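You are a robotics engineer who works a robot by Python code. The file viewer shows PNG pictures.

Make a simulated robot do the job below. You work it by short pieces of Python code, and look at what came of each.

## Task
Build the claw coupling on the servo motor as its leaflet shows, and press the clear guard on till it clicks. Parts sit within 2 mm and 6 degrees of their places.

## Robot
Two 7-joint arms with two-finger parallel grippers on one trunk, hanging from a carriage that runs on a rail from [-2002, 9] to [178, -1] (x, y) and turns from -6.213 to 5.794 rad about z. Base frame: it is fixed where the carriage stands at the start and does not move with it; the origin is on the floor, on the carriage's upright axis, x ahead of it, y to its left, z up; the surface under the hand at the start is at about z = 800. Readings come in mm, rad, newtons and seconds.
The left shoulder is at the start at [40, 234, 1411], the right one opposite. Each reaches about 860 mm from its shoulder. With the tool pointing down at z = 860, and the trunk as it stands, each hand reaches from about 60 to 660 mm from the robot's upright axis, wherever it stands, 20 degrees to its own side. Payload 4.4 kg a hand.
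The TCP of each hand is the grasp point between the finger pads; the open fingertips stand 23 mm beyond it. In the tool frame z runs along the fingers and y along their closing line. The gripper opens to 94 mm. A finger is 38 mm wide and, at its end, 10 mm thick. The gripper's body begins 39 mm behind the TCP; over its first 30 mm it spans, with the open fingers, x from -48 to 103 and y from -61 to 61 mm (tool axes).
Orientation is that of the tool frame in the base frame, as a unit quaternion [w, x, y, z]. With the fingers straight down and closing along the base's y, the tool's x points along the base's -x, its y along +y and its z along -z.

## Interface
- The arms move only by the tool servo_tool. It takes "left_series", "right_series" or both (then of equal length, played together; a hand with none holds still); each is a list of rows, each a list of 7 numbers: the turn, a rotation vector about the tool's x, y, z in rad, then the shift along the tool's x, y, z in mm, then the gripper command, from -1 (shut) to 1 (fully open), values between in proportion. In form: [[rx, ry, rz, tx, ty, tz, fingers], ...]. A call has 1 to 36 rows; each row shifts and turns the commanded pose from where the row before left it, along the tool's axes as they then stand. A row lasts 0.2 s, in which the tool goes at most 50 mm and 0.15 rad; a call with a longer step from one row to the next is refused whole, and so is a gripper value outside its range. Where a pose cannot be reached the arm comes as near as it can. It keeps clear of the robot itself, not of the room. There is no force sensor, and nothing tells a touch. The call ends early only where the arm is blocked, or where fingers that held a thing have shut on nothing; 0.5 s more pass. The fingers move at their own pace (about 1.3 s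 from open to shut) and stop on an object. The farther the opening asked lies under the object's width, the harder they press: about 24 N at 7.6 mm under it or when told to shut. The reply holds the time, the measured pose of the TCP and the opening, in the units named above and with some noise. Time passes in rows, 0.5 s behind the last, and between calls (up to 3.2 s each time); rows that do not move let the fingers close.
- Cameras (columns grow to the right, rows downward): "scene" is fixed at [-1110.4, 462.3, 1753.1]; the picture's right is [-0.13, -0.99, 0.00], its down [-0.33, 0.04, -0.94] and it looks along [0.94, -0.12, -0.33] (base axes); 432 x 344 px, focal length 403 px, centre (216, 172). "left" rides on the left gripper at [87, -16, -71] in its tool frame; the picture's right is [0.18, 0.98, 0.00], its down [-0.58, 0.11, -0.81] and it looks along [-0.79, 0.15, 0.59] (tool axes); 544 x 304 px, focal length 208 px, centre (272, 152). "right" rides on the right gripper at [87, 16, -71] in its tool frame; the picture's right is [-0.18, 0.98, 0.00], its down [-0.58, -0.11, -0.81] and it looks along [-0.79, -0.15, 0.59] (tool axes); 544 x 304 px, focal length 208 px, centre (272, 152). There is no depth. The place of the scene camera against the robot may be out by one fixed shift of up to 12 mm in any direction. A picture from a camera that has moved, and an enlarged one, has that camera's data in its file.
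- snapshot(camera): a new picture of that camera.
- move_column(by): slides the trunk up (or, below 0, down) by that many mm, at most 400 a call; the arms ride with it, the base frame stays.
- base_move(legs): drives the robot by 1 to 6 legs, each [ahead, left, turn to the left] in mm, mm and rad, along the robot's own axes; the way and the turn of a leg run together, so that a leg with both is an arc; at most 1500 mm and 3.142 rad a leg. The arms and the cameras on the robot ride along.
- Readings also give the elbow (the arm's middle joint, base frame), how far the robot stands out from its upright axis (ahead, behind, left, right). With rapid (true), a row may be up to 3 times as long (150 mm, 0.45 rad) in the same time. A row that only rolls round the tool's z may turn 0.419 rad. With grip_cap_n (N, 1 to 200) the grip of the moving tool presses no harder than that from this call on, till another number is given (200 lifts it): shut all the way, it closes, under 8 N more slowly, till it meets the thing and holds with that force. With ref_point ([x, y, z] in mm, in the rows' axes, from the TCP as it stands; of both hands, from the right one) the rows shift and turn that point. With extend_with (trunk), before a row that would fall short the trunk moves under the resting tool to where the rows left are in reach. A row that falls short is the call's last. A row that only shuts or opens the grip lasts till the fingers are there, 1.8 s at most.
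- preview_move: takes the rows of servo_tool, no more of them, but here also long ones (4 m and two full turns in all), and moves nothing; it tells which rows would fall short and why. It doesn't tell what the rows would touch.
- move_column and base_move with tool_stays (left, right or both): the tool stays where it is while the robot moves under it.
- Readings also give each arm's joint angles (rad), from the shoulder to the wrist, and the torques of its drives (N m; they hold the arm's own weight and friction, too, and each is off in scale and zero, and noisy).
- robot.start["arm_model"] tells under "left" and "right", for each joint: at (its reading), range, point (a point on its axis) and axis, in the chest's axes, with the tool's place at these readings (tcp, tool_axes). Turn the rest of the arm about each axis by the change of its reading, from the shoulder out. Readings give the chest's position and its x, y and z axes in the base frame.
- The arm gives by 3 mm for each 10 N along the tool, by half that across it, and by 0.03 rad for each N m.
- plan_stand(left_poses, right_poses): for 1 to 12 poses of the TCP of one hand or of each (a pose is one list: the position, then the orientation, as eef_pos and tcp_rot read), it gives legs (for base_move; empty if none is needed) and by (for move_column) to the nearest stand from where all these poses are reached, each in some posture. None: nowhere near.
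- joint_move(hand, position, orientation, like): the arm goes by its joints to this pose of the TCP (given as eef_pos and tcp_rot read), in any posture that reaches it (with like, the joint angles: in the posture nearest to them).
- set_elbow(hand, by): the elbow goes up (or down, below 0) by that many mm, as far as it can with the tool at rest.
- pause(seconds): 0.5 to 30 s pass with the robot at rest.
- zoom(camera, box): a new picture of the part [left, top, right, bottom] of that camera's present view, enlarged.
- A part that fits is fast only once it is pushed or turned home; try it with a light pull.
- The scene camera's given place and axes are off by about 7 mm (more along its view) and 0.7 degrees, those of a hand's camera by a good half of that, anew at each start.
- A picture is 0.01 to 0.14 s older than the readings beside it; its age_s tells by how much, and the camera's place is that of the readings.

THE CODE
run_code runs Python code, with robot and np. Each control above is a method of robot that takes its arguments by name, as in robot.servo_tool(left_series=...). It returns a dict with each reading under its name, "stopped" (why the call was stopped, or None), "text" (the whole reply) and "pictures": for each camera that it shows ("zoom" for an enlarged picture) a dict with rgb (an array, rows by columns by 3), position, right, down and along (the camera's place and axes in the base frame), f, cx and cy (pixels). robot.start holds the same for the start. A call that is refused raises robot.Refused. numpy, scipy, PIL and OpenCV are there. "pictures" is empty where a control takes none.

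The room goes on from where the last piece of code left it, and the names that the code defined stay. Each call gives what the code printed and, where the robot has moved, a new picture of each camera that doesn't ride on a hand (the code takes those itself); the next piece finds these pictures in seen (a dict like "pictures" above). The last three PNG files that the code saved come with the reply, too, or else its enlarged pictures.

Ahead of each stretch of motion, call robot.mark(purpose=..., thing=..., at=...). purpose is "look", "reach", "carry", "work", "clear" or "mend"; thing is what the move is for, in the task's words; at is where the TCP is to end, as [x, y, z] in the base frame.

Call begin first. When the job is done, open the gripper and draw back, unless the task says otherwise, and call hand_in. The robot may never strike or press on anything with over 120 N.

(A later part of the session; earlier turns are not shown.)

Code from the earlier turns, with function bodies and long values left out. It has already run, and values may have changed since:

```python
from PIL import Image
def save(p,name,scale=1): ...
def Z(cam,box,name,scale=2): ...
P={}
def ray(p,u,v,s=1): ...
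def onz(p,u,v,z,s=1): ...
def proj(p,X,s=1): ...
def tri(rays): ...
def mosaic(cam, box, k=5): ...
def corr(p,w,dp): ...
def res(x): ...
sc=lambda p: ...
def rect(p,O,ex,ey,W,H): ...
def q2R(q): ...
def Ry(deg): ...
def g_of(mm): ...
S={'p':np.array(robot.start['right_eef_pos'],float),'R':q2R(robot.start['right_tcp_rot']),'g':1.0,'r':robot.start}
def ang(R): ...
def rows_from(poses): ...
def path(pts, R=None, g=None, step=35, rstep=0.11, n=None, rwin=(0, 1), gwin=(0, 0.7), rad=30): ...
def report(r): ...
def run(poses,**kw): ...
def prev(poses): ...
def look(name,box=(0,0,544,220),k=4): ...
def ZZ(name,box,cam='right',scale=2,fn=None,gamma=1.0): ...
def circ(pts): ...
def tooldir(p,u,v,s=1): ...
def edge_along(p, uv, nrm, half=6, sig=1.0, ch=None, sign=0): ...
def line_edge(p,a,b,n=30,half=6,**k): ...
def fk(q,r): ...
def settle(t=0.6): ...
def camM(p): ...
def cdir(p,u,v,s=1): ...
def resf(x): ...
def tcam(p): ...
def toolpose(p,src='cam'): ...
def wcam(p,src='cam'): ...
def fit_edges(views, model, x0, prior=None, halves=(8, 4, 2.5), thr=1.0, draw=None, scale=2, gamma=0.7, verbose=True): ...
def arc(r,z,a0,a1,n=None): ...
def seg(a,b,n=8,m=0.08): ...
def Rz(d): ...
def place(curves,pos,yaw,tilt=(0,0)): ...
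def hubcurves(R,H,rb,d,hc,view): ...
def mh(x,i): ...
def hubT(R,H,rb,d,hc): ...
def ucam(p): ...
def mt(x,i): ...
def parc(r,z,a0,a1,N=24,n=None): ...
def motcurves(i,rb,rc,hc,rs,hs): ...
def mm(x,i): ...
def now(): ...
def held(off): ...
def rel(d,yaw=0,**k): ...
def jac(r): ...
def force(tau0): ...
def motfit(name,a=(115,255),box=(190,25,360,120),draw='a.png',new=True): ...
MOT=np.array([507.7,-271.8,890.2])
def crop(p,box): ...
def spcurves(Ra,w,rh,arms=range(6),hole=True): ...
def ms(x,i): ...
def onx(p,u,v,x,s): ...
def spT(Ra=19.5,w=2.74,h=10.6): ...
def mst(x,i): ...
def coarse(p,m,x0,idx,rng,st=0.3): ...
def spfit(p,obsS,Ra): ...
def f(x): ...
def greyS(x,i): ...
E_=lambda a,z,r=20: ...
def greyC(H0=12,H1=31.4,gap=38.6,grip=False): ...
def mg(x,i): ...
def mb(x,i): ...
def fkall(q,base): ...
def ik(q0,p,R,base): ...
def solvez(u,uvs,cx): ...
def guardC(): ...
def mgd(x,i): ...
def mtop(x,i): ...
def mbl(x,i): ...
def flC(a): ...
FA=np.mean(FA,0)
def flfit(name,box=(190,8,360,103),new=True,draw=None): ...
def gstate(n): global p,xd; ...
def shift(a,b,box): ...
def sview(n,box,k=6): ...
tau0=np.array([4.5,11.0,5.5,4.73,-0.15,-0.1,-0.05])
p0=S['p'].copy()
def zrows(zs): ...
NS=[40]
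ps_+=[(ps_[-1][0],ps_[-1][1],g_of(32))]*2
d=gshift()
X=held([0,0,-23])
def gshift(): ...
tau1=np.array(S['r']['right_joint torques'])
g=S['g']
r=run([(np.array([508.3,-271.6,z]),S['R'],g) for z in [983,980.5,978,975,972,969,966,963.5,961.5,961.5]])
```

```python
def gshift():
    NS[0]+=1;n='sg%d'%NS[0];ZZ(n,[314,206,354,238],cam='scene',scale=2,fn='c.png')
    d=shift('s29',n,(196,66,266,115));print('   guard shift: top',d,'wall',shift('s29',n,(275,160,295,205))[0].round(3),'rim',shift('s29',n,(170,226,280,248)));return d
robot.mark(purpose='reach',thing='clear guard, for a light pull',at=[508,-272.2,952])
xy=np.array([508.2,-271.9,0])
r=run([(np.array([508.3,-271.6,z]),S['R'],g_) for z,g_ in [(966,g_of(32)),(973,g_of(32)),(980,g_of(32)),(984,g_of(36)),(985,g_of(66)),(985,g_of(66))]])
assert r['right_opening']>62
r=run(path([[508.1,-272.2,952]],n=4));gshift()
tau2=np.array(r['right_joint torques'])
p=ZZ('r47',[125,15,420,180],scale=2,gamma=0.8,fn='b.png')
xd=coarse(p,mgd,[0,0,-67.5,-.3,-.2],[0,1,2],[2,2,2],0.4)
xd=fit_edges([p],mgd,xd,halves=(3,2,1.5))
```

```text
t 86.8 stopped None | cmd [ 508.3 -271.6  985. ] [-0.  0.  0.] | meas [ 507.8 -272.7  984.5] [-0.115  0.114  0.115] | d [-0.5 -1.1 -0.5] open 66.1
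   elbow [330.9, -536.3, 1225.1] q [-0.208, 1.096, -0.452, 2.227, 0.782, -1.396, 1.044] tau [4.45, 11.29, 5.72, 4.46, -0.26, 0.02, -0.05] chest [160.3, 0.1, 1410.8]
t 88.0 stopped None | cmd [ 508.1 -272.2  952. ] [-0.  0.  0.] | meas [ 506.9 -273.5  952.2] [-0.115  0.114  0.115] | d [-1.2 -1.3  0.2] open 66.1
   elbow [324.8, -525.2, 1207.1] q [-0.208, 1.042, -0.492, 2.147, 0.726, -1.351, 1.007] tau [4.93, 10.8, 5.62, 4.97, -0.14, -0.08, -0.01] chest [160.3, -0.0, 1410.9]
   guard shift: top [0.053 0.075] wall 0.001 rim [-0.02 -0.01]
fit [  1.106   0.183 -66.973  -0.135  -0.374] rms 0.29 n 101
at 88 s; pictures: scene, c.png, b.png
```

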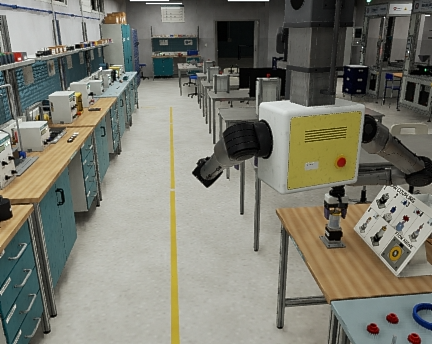

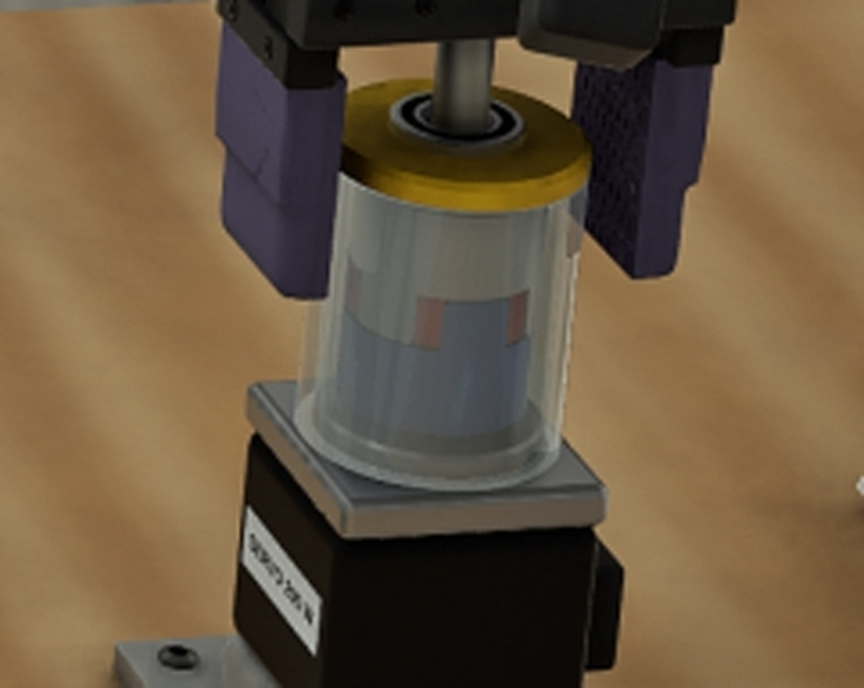

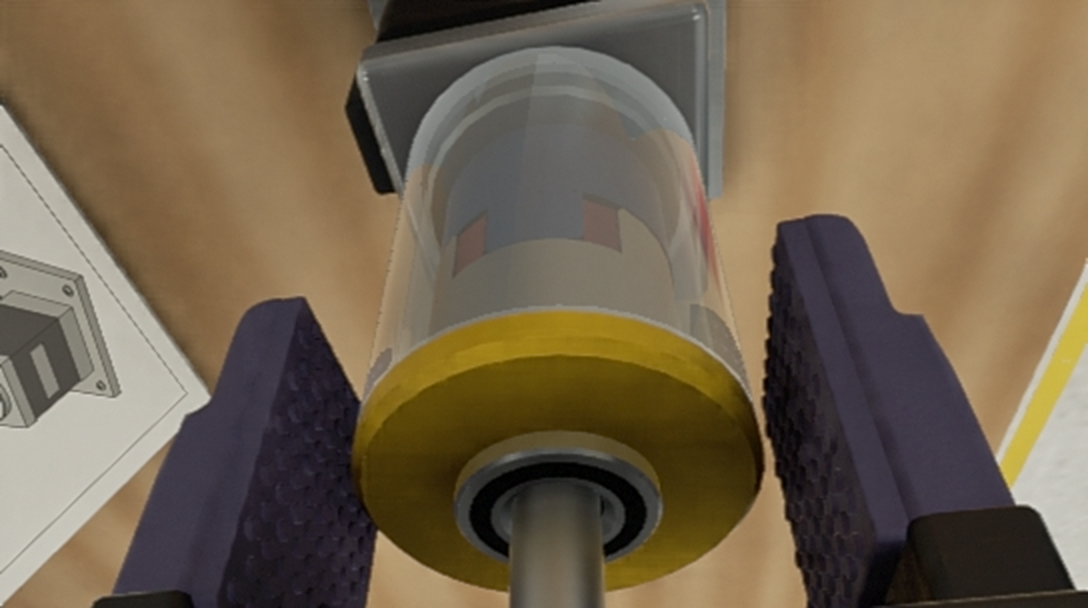

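```python
robot.mark(purpose='work',thing='clear guard, light pull to check the click',at=[508.1,-272.2,957])
r=run([(S['p'],S['R'],-1.0)]*2,grip_cap_n=2.5);force(tau2);gshift()
p=ZZ('r48',[125,15,420,180],scale=2,gamma=0.8,fn='b.png')
xd=coarse(p,mgd,xd,[0,1,2],[1,1,1],0.25)
xd=fit_edges([p],mgd,xd,halves=(3,2,1.5))
```

```text
t 89.8 stopped None | cmd [ 508.1 -272.2  952. ] [-0.  0.  0.] | meas [ 506.7 -273.4  952.5] [-0.115  0.114  0.115] | d [-1.4 -1.2  0.5] open 55.9
   elbow [322.6, -526.8, 1211.0] q [-0.209, 1.042, -0.49, 2.147, 0.728, -1.349, 1.007] tau [4.7, 11.39, 5.68, 4.58, -0.2, -0.1, -0.01] chest [160.3, 0.1, 1410.9]
   push force about [-0.104 -1.383  0.044]
   guard shift: top [0.45  0.179] wall -0.031 rim [-0.32  -0.274]
fit [  1.069  -0.438 -67.255  -0.166  -0.366] rms 0.278 n 106
at 90 s; pictures: scene, c.png, b.png
```

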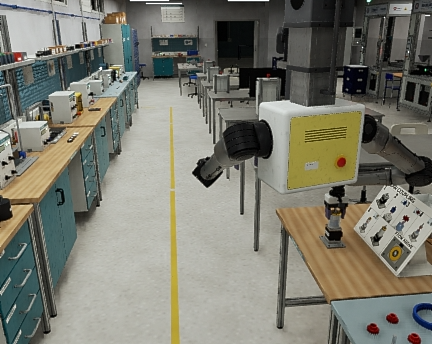

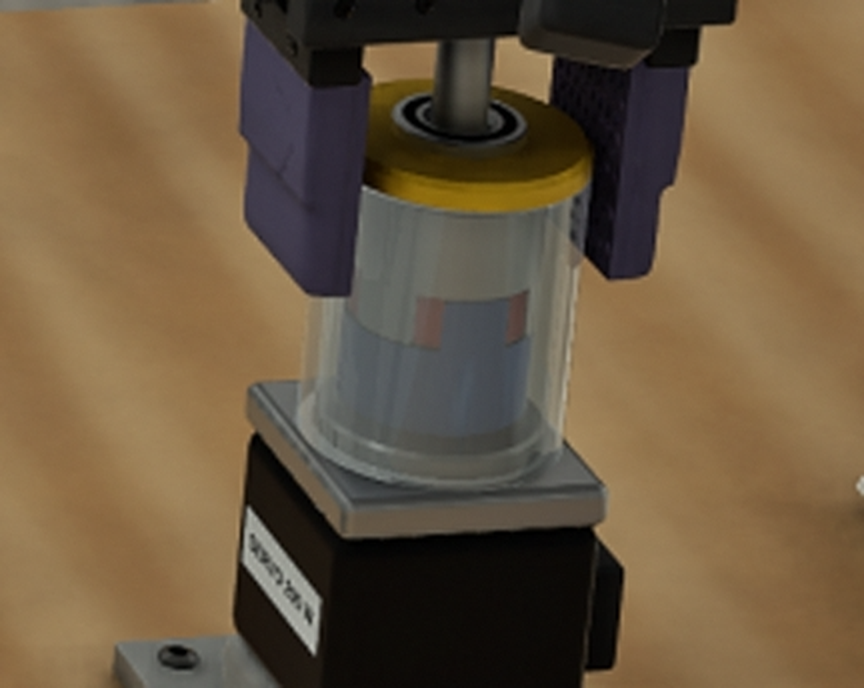

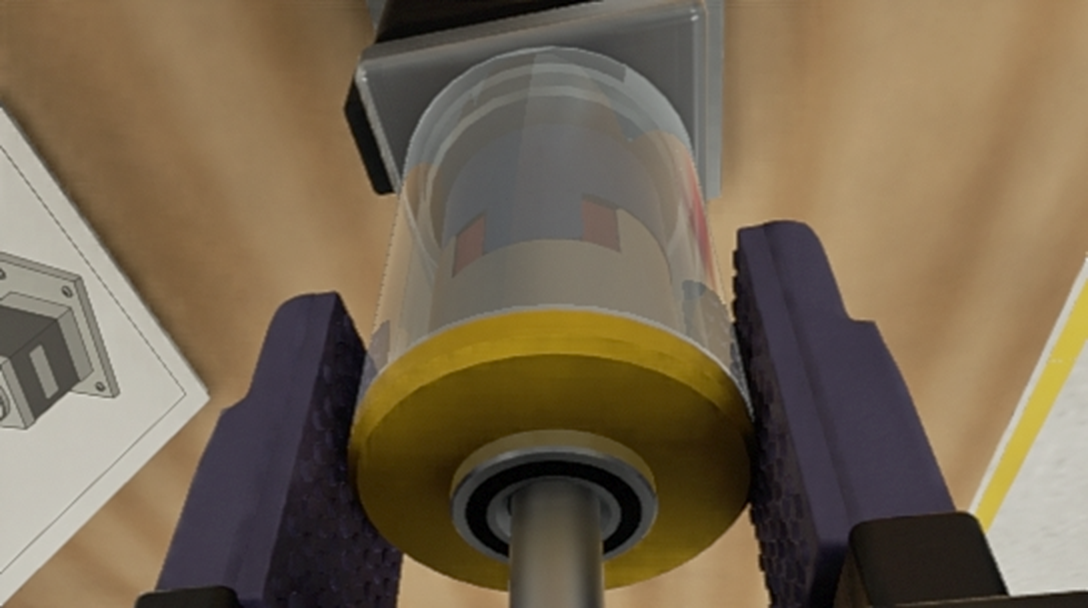

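```python
p=ZZ('r48m',[190,8,360,103],scale=1,fn='x.png')
robot.mark(purpose='work',thing='clear guard lifted clear and pressed on till it clicks',at=[507.8,-271.6,952])
r=run([(S['p'].copy(),S['R'],-1.0)]+[(np.array([507.8,-271.6,z]),S['R'],-1.0) for z in [955,961,967,970,970,966,961,956.5,953,950,947.5,945.5,944.3,944.3]],grip_cap_n=200)
force(tau2);d=gshift()
p=ZZ('r49m',[190,8,360,103],scale=1,fn='x.png')
Image.fromarray(np.vstack([np.hstack([P['r48m']['rgb'],P['r49m']['rgb']])])).resize((1632,456),Image.LANCZOS).save('a.png')
def rimoff(n):
    p=P[n]
    def m(x,i): return wcam(p),place(flC(FA)+[parc(27.8,-5.6,115,235,32)+[x[3],x[4],0]],x[:3],-0.45)
    x0=np.r_[flfit(n,new=False),0,0];x0=coarse(p,m,x0,[3,4],[1,1],0.2)
    x=fit_edges([p],m,x0,prior=lambda x:[(x[2]-MOT[2])/0.7],halves=(2,1.5,1.5),verbose=False);print('   ',n,'rim offset',x[3:])
rimoff('r48m');rimoff('r49m')
```

```text
t 92.9 stopped None | cmd [ 507.8 -271.6  944.3] [-0.  0.  0.] | meas [ 507.4 -271.7  952.5] [-0.115  0.114  0.115] | d [-0.4 -0.1  8.2] open 54.8
   elbow [322.3, -526.8, 1205.5] q [-0.206, 1.038, -0.492, 2.147, 0.724, -1.353, 1.007] tau [2.35, 9.28, 2.73, -0.47, -0.91, 0.35, -0.07] chest [161.7, 0.3, 1411.5]
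   push force about [  4.785  -0.388 -21.18 ]
   guard shift: top [0.084 0.064] wall 0.015 rim [0.002 0.009]
fit [ 507.746 -270.396  891.069] rms 0.295 n 44
    r48m rim offset [-0.351 -0.366]
fit [ 507.772 -270.439  890.975] rms 0.265 n 43
    r49m rim offset [-0.177 -0.023]
at 93 s; pictures: scene, c.png, x.png, a.png
```

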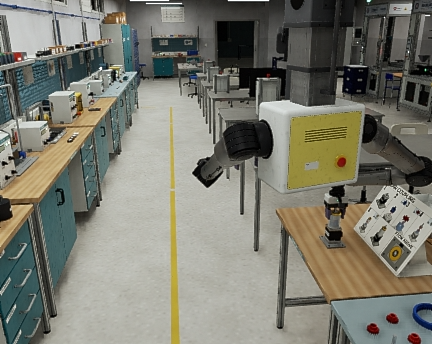

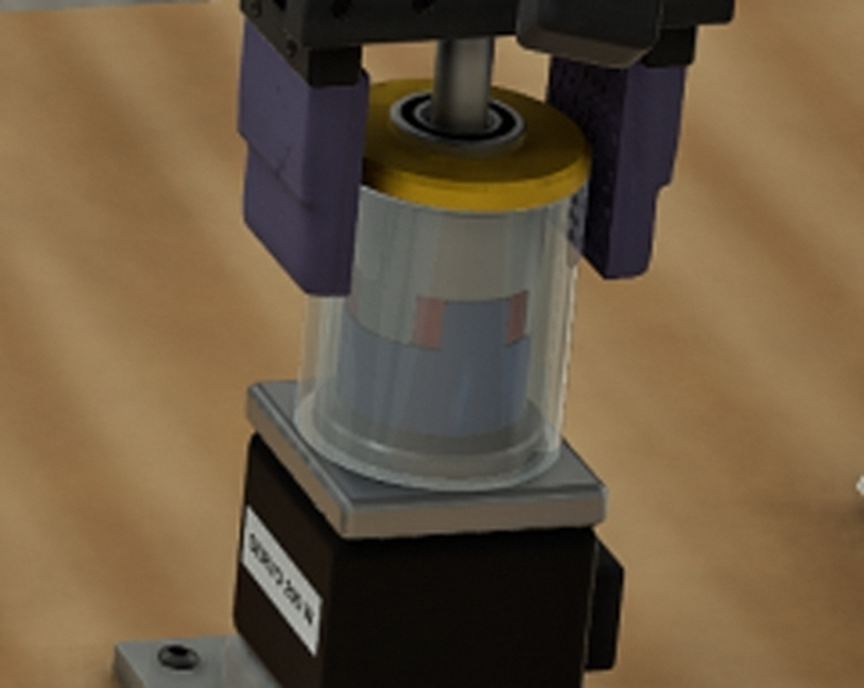

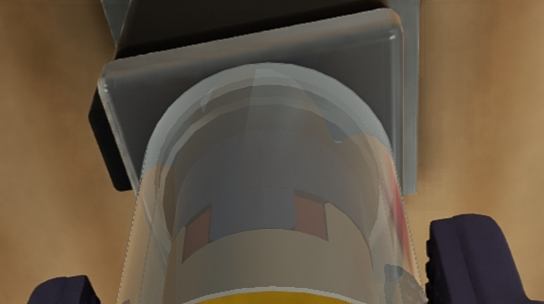

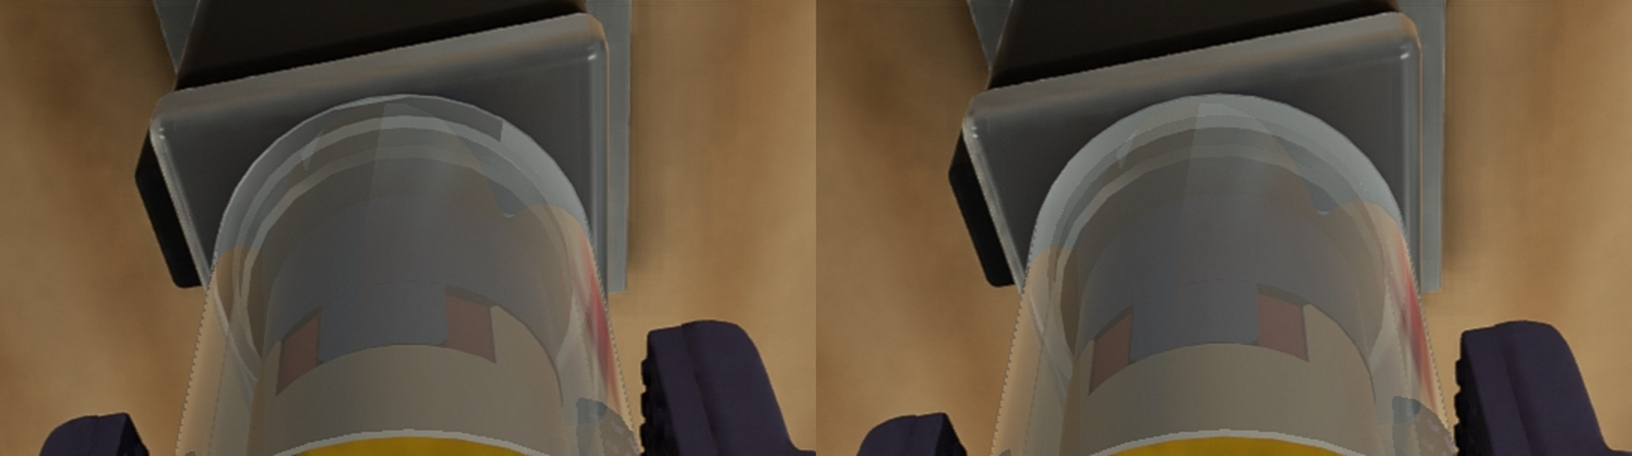

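```python
robot.mark(purpose='clear',thing='clear guard',at=[507.8,-271.6,1060])
r=run([(np.array([507.8,-271.6,z]),S['R'],g_) for z,g_ in [(946.5,-1.0),(948.5,-1.0),(949.8,-1.0),(949.8,g_of(72)),(949.8,g_of(72))]])
d=gshift()
p=ZZ('r50m',[190,8,360,103],scale=2,fn='a.png');rimoff('r50m')
if r['right_opening']>66 and abs(d[0])<0.2 and abs(d[1])<0.15:
    r=run(path([[507.8,-271.6,1060]],g=1.0,step=28))
    gshift()
    p=ZZ('r51',[190,0,360,95],scale=2,gamma=0.8,fn='b.png')
    p=ZZ('s51',[306,196,362,252],cam='scene',scale=3,fn='c.png')
```

```text
t 94.4 stopped None | cmd [ 507.8 -271.6  949.8] [-0.  0.  0.] | meas [ 507.4 -271.   949.3] [-0.115  0.114  0.115] | d [-0.4  0.6 -0.5] open 71.9
   elbow [325.0, -525.7, 1206.2] q [-0.206, 1.037, -0.494, 2.14, 0.724, -1.349, 1.004] tau [4.61, 10.83, 5.75, 4.91, -0.16, -0.06, -0.03] chest [160.8, 0.4, 1409.6]
   guard shift: top [0.042 0.064] wall 0.02 rim [-0.034 -0.007]
fit [ 507.979 -271.742  890.311] rms 0.236 n 44
    r50m rim offset [-0.2   -0.041]
t 96.1 stopped None | cmd [ 507.8 -271.6 1060. ] [-0.  0.  0.] | meas [ 506.6 -271.1 1060.4] [0.115 0.    0.229] | d [-1.2  0.5  0.4] open 93.7
   elbow [347.9, -554.9, 1271.1] q [-0.199, 1.225, -0.346, 2.398, 0.934, -1.478, 1.136] tau [4.64, 12.39, 6.26, 3.5, -0.14, 0.04, -0.09] chest [160.8, 0.4, 1409.6]
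   guard shift: top [ 1.271 -4.978] wall 0.017 rim [0.025 0.035]
at 96 s; pictures: scene, a.png, b.png, c.png
```

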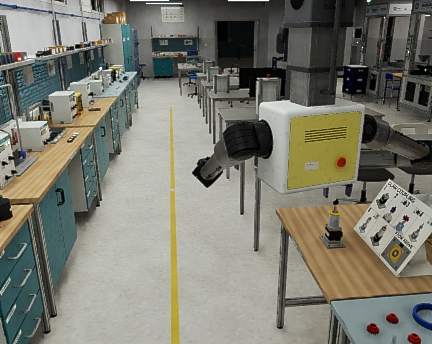

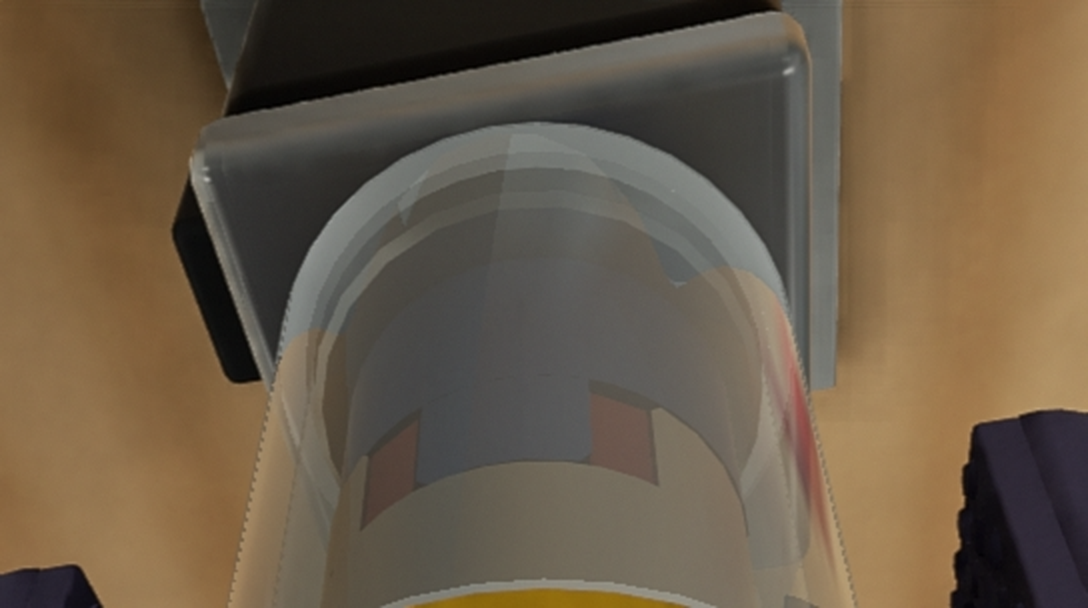

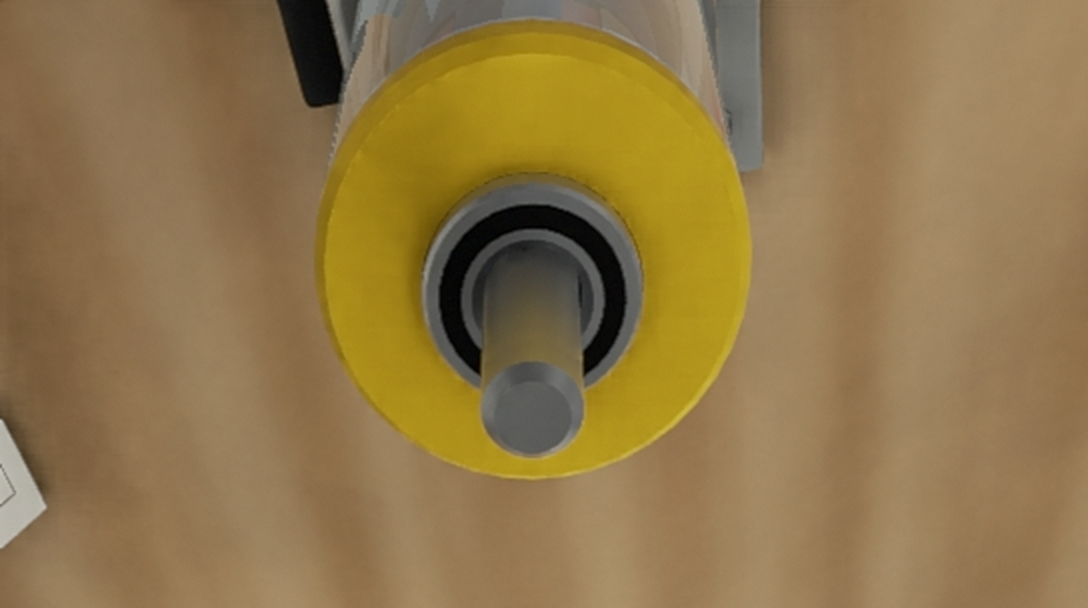

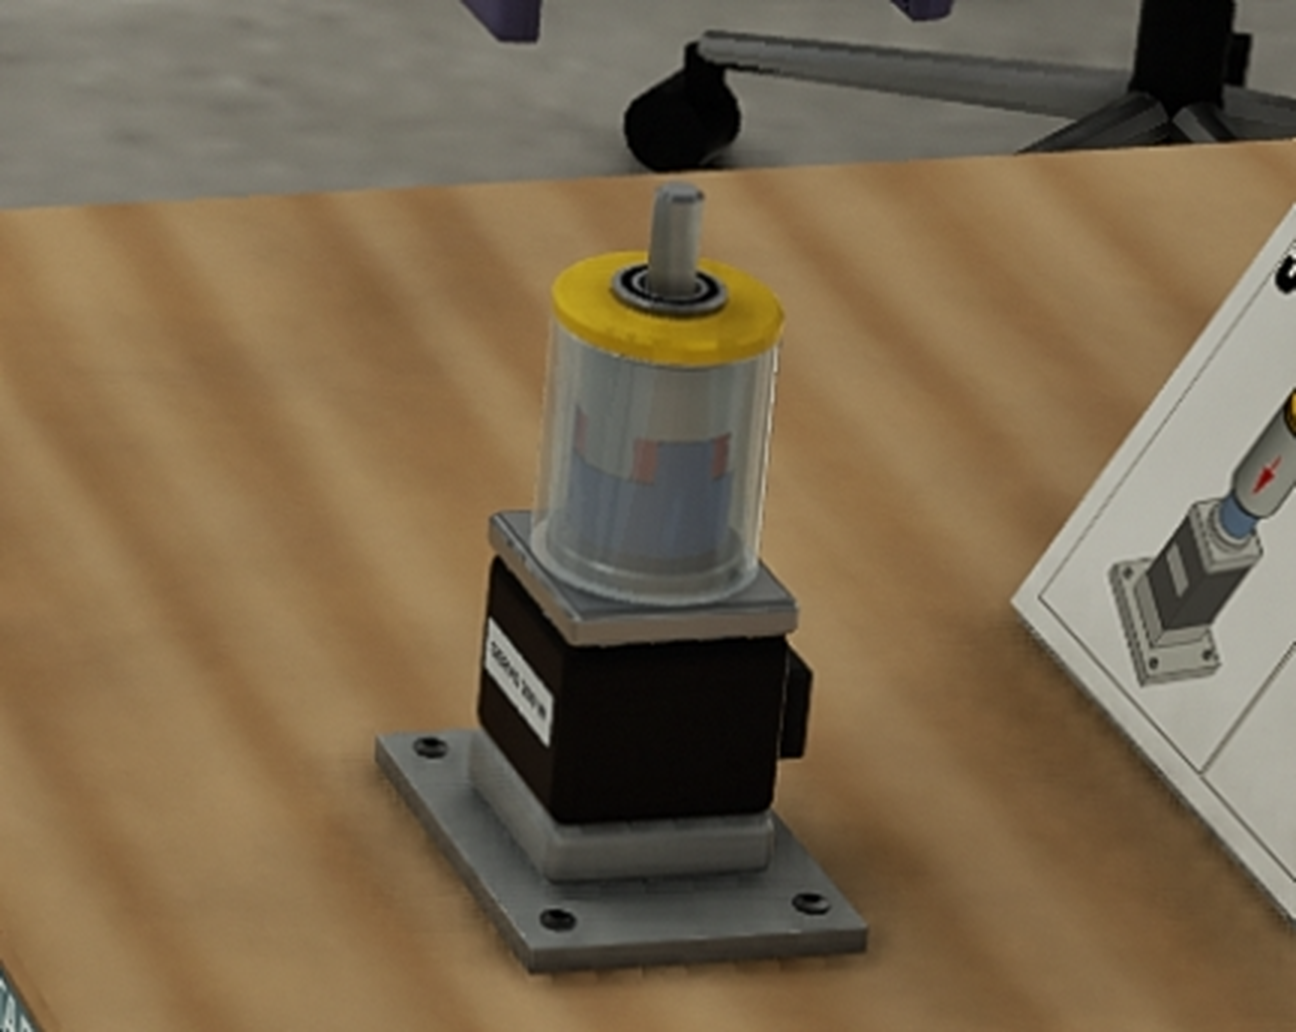

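```python
n='sg%d'%NS[0];n0='sg%d'%(NS[0]-1)
Image.fromarray(np.hstack([sview(n0,(42,90,35),9),sview(n,(42,90,35),9)])).save('a.png')
for k in('s29',n0,n):
    p=P[k]
    def m(x,i): return sc(p),place([arc(27.6,0,120,215)],MOT+[0,0,x[0]],0)
    fit_edges([p],m,[60.3],halves=(3,2))
a=P['s0'];b=mosaic('scene',[272,164,432,310],6)
Image.fromarray(np.hstack([a['rgb'],b['rgb']])).resize((1600,730)).save('b.png')
```

```text
fit [60.744] rms 0.185 n 19
fit [60.729] rms 0.172 n 19
fit [60.742] rms 0.187 n 19
at 96 s; pictures: a.png, b.png
```

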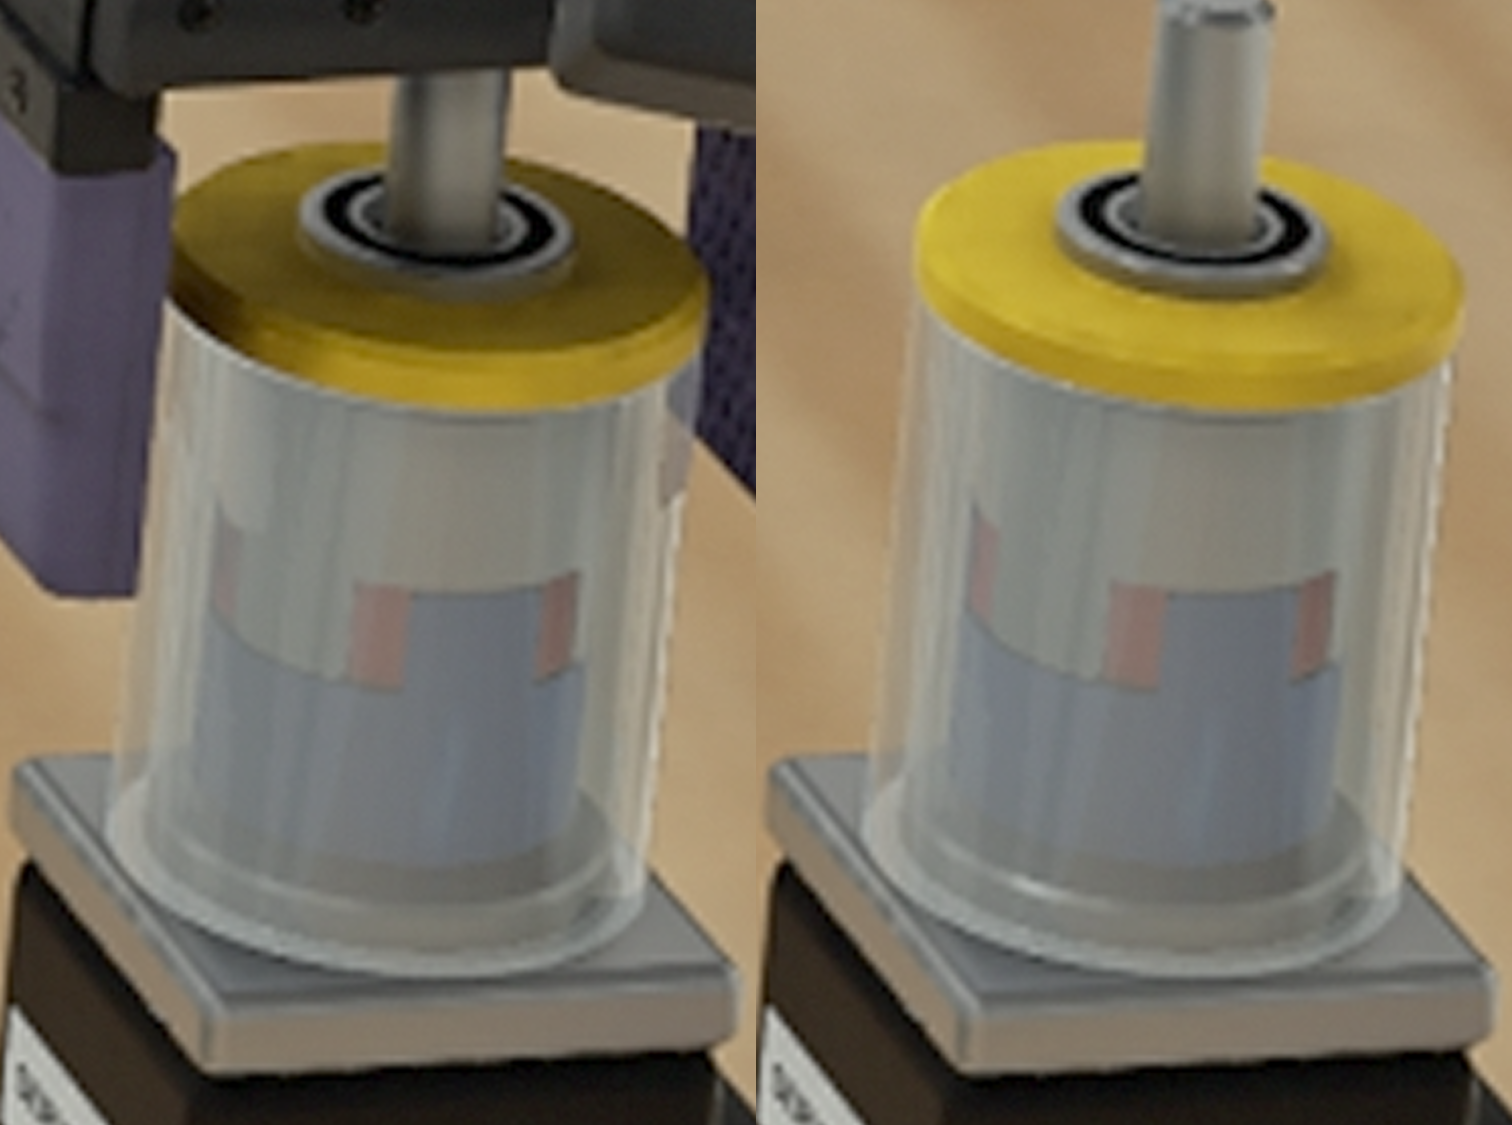

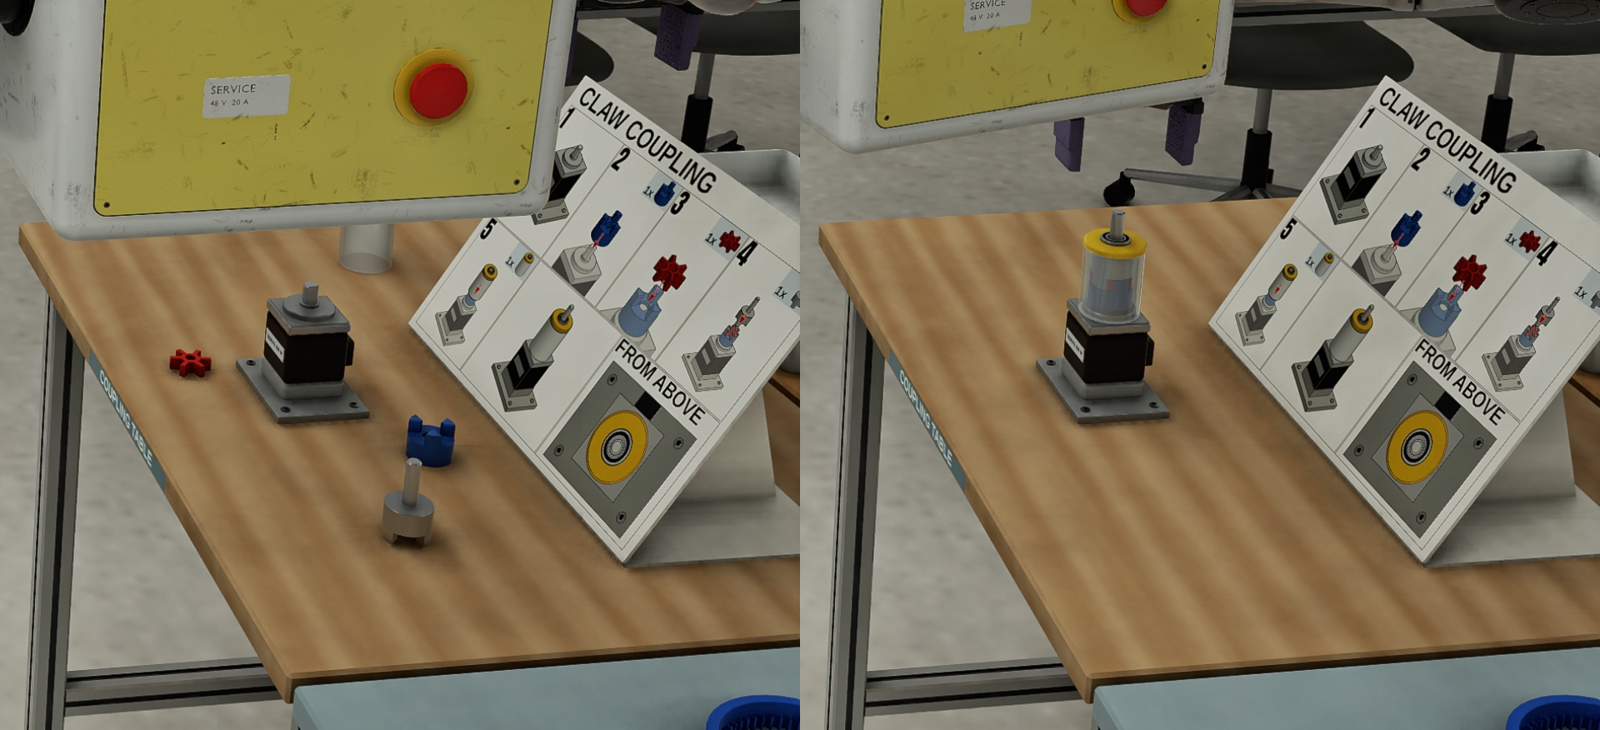

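Request:
hand_in()

```text
Handed in.
```

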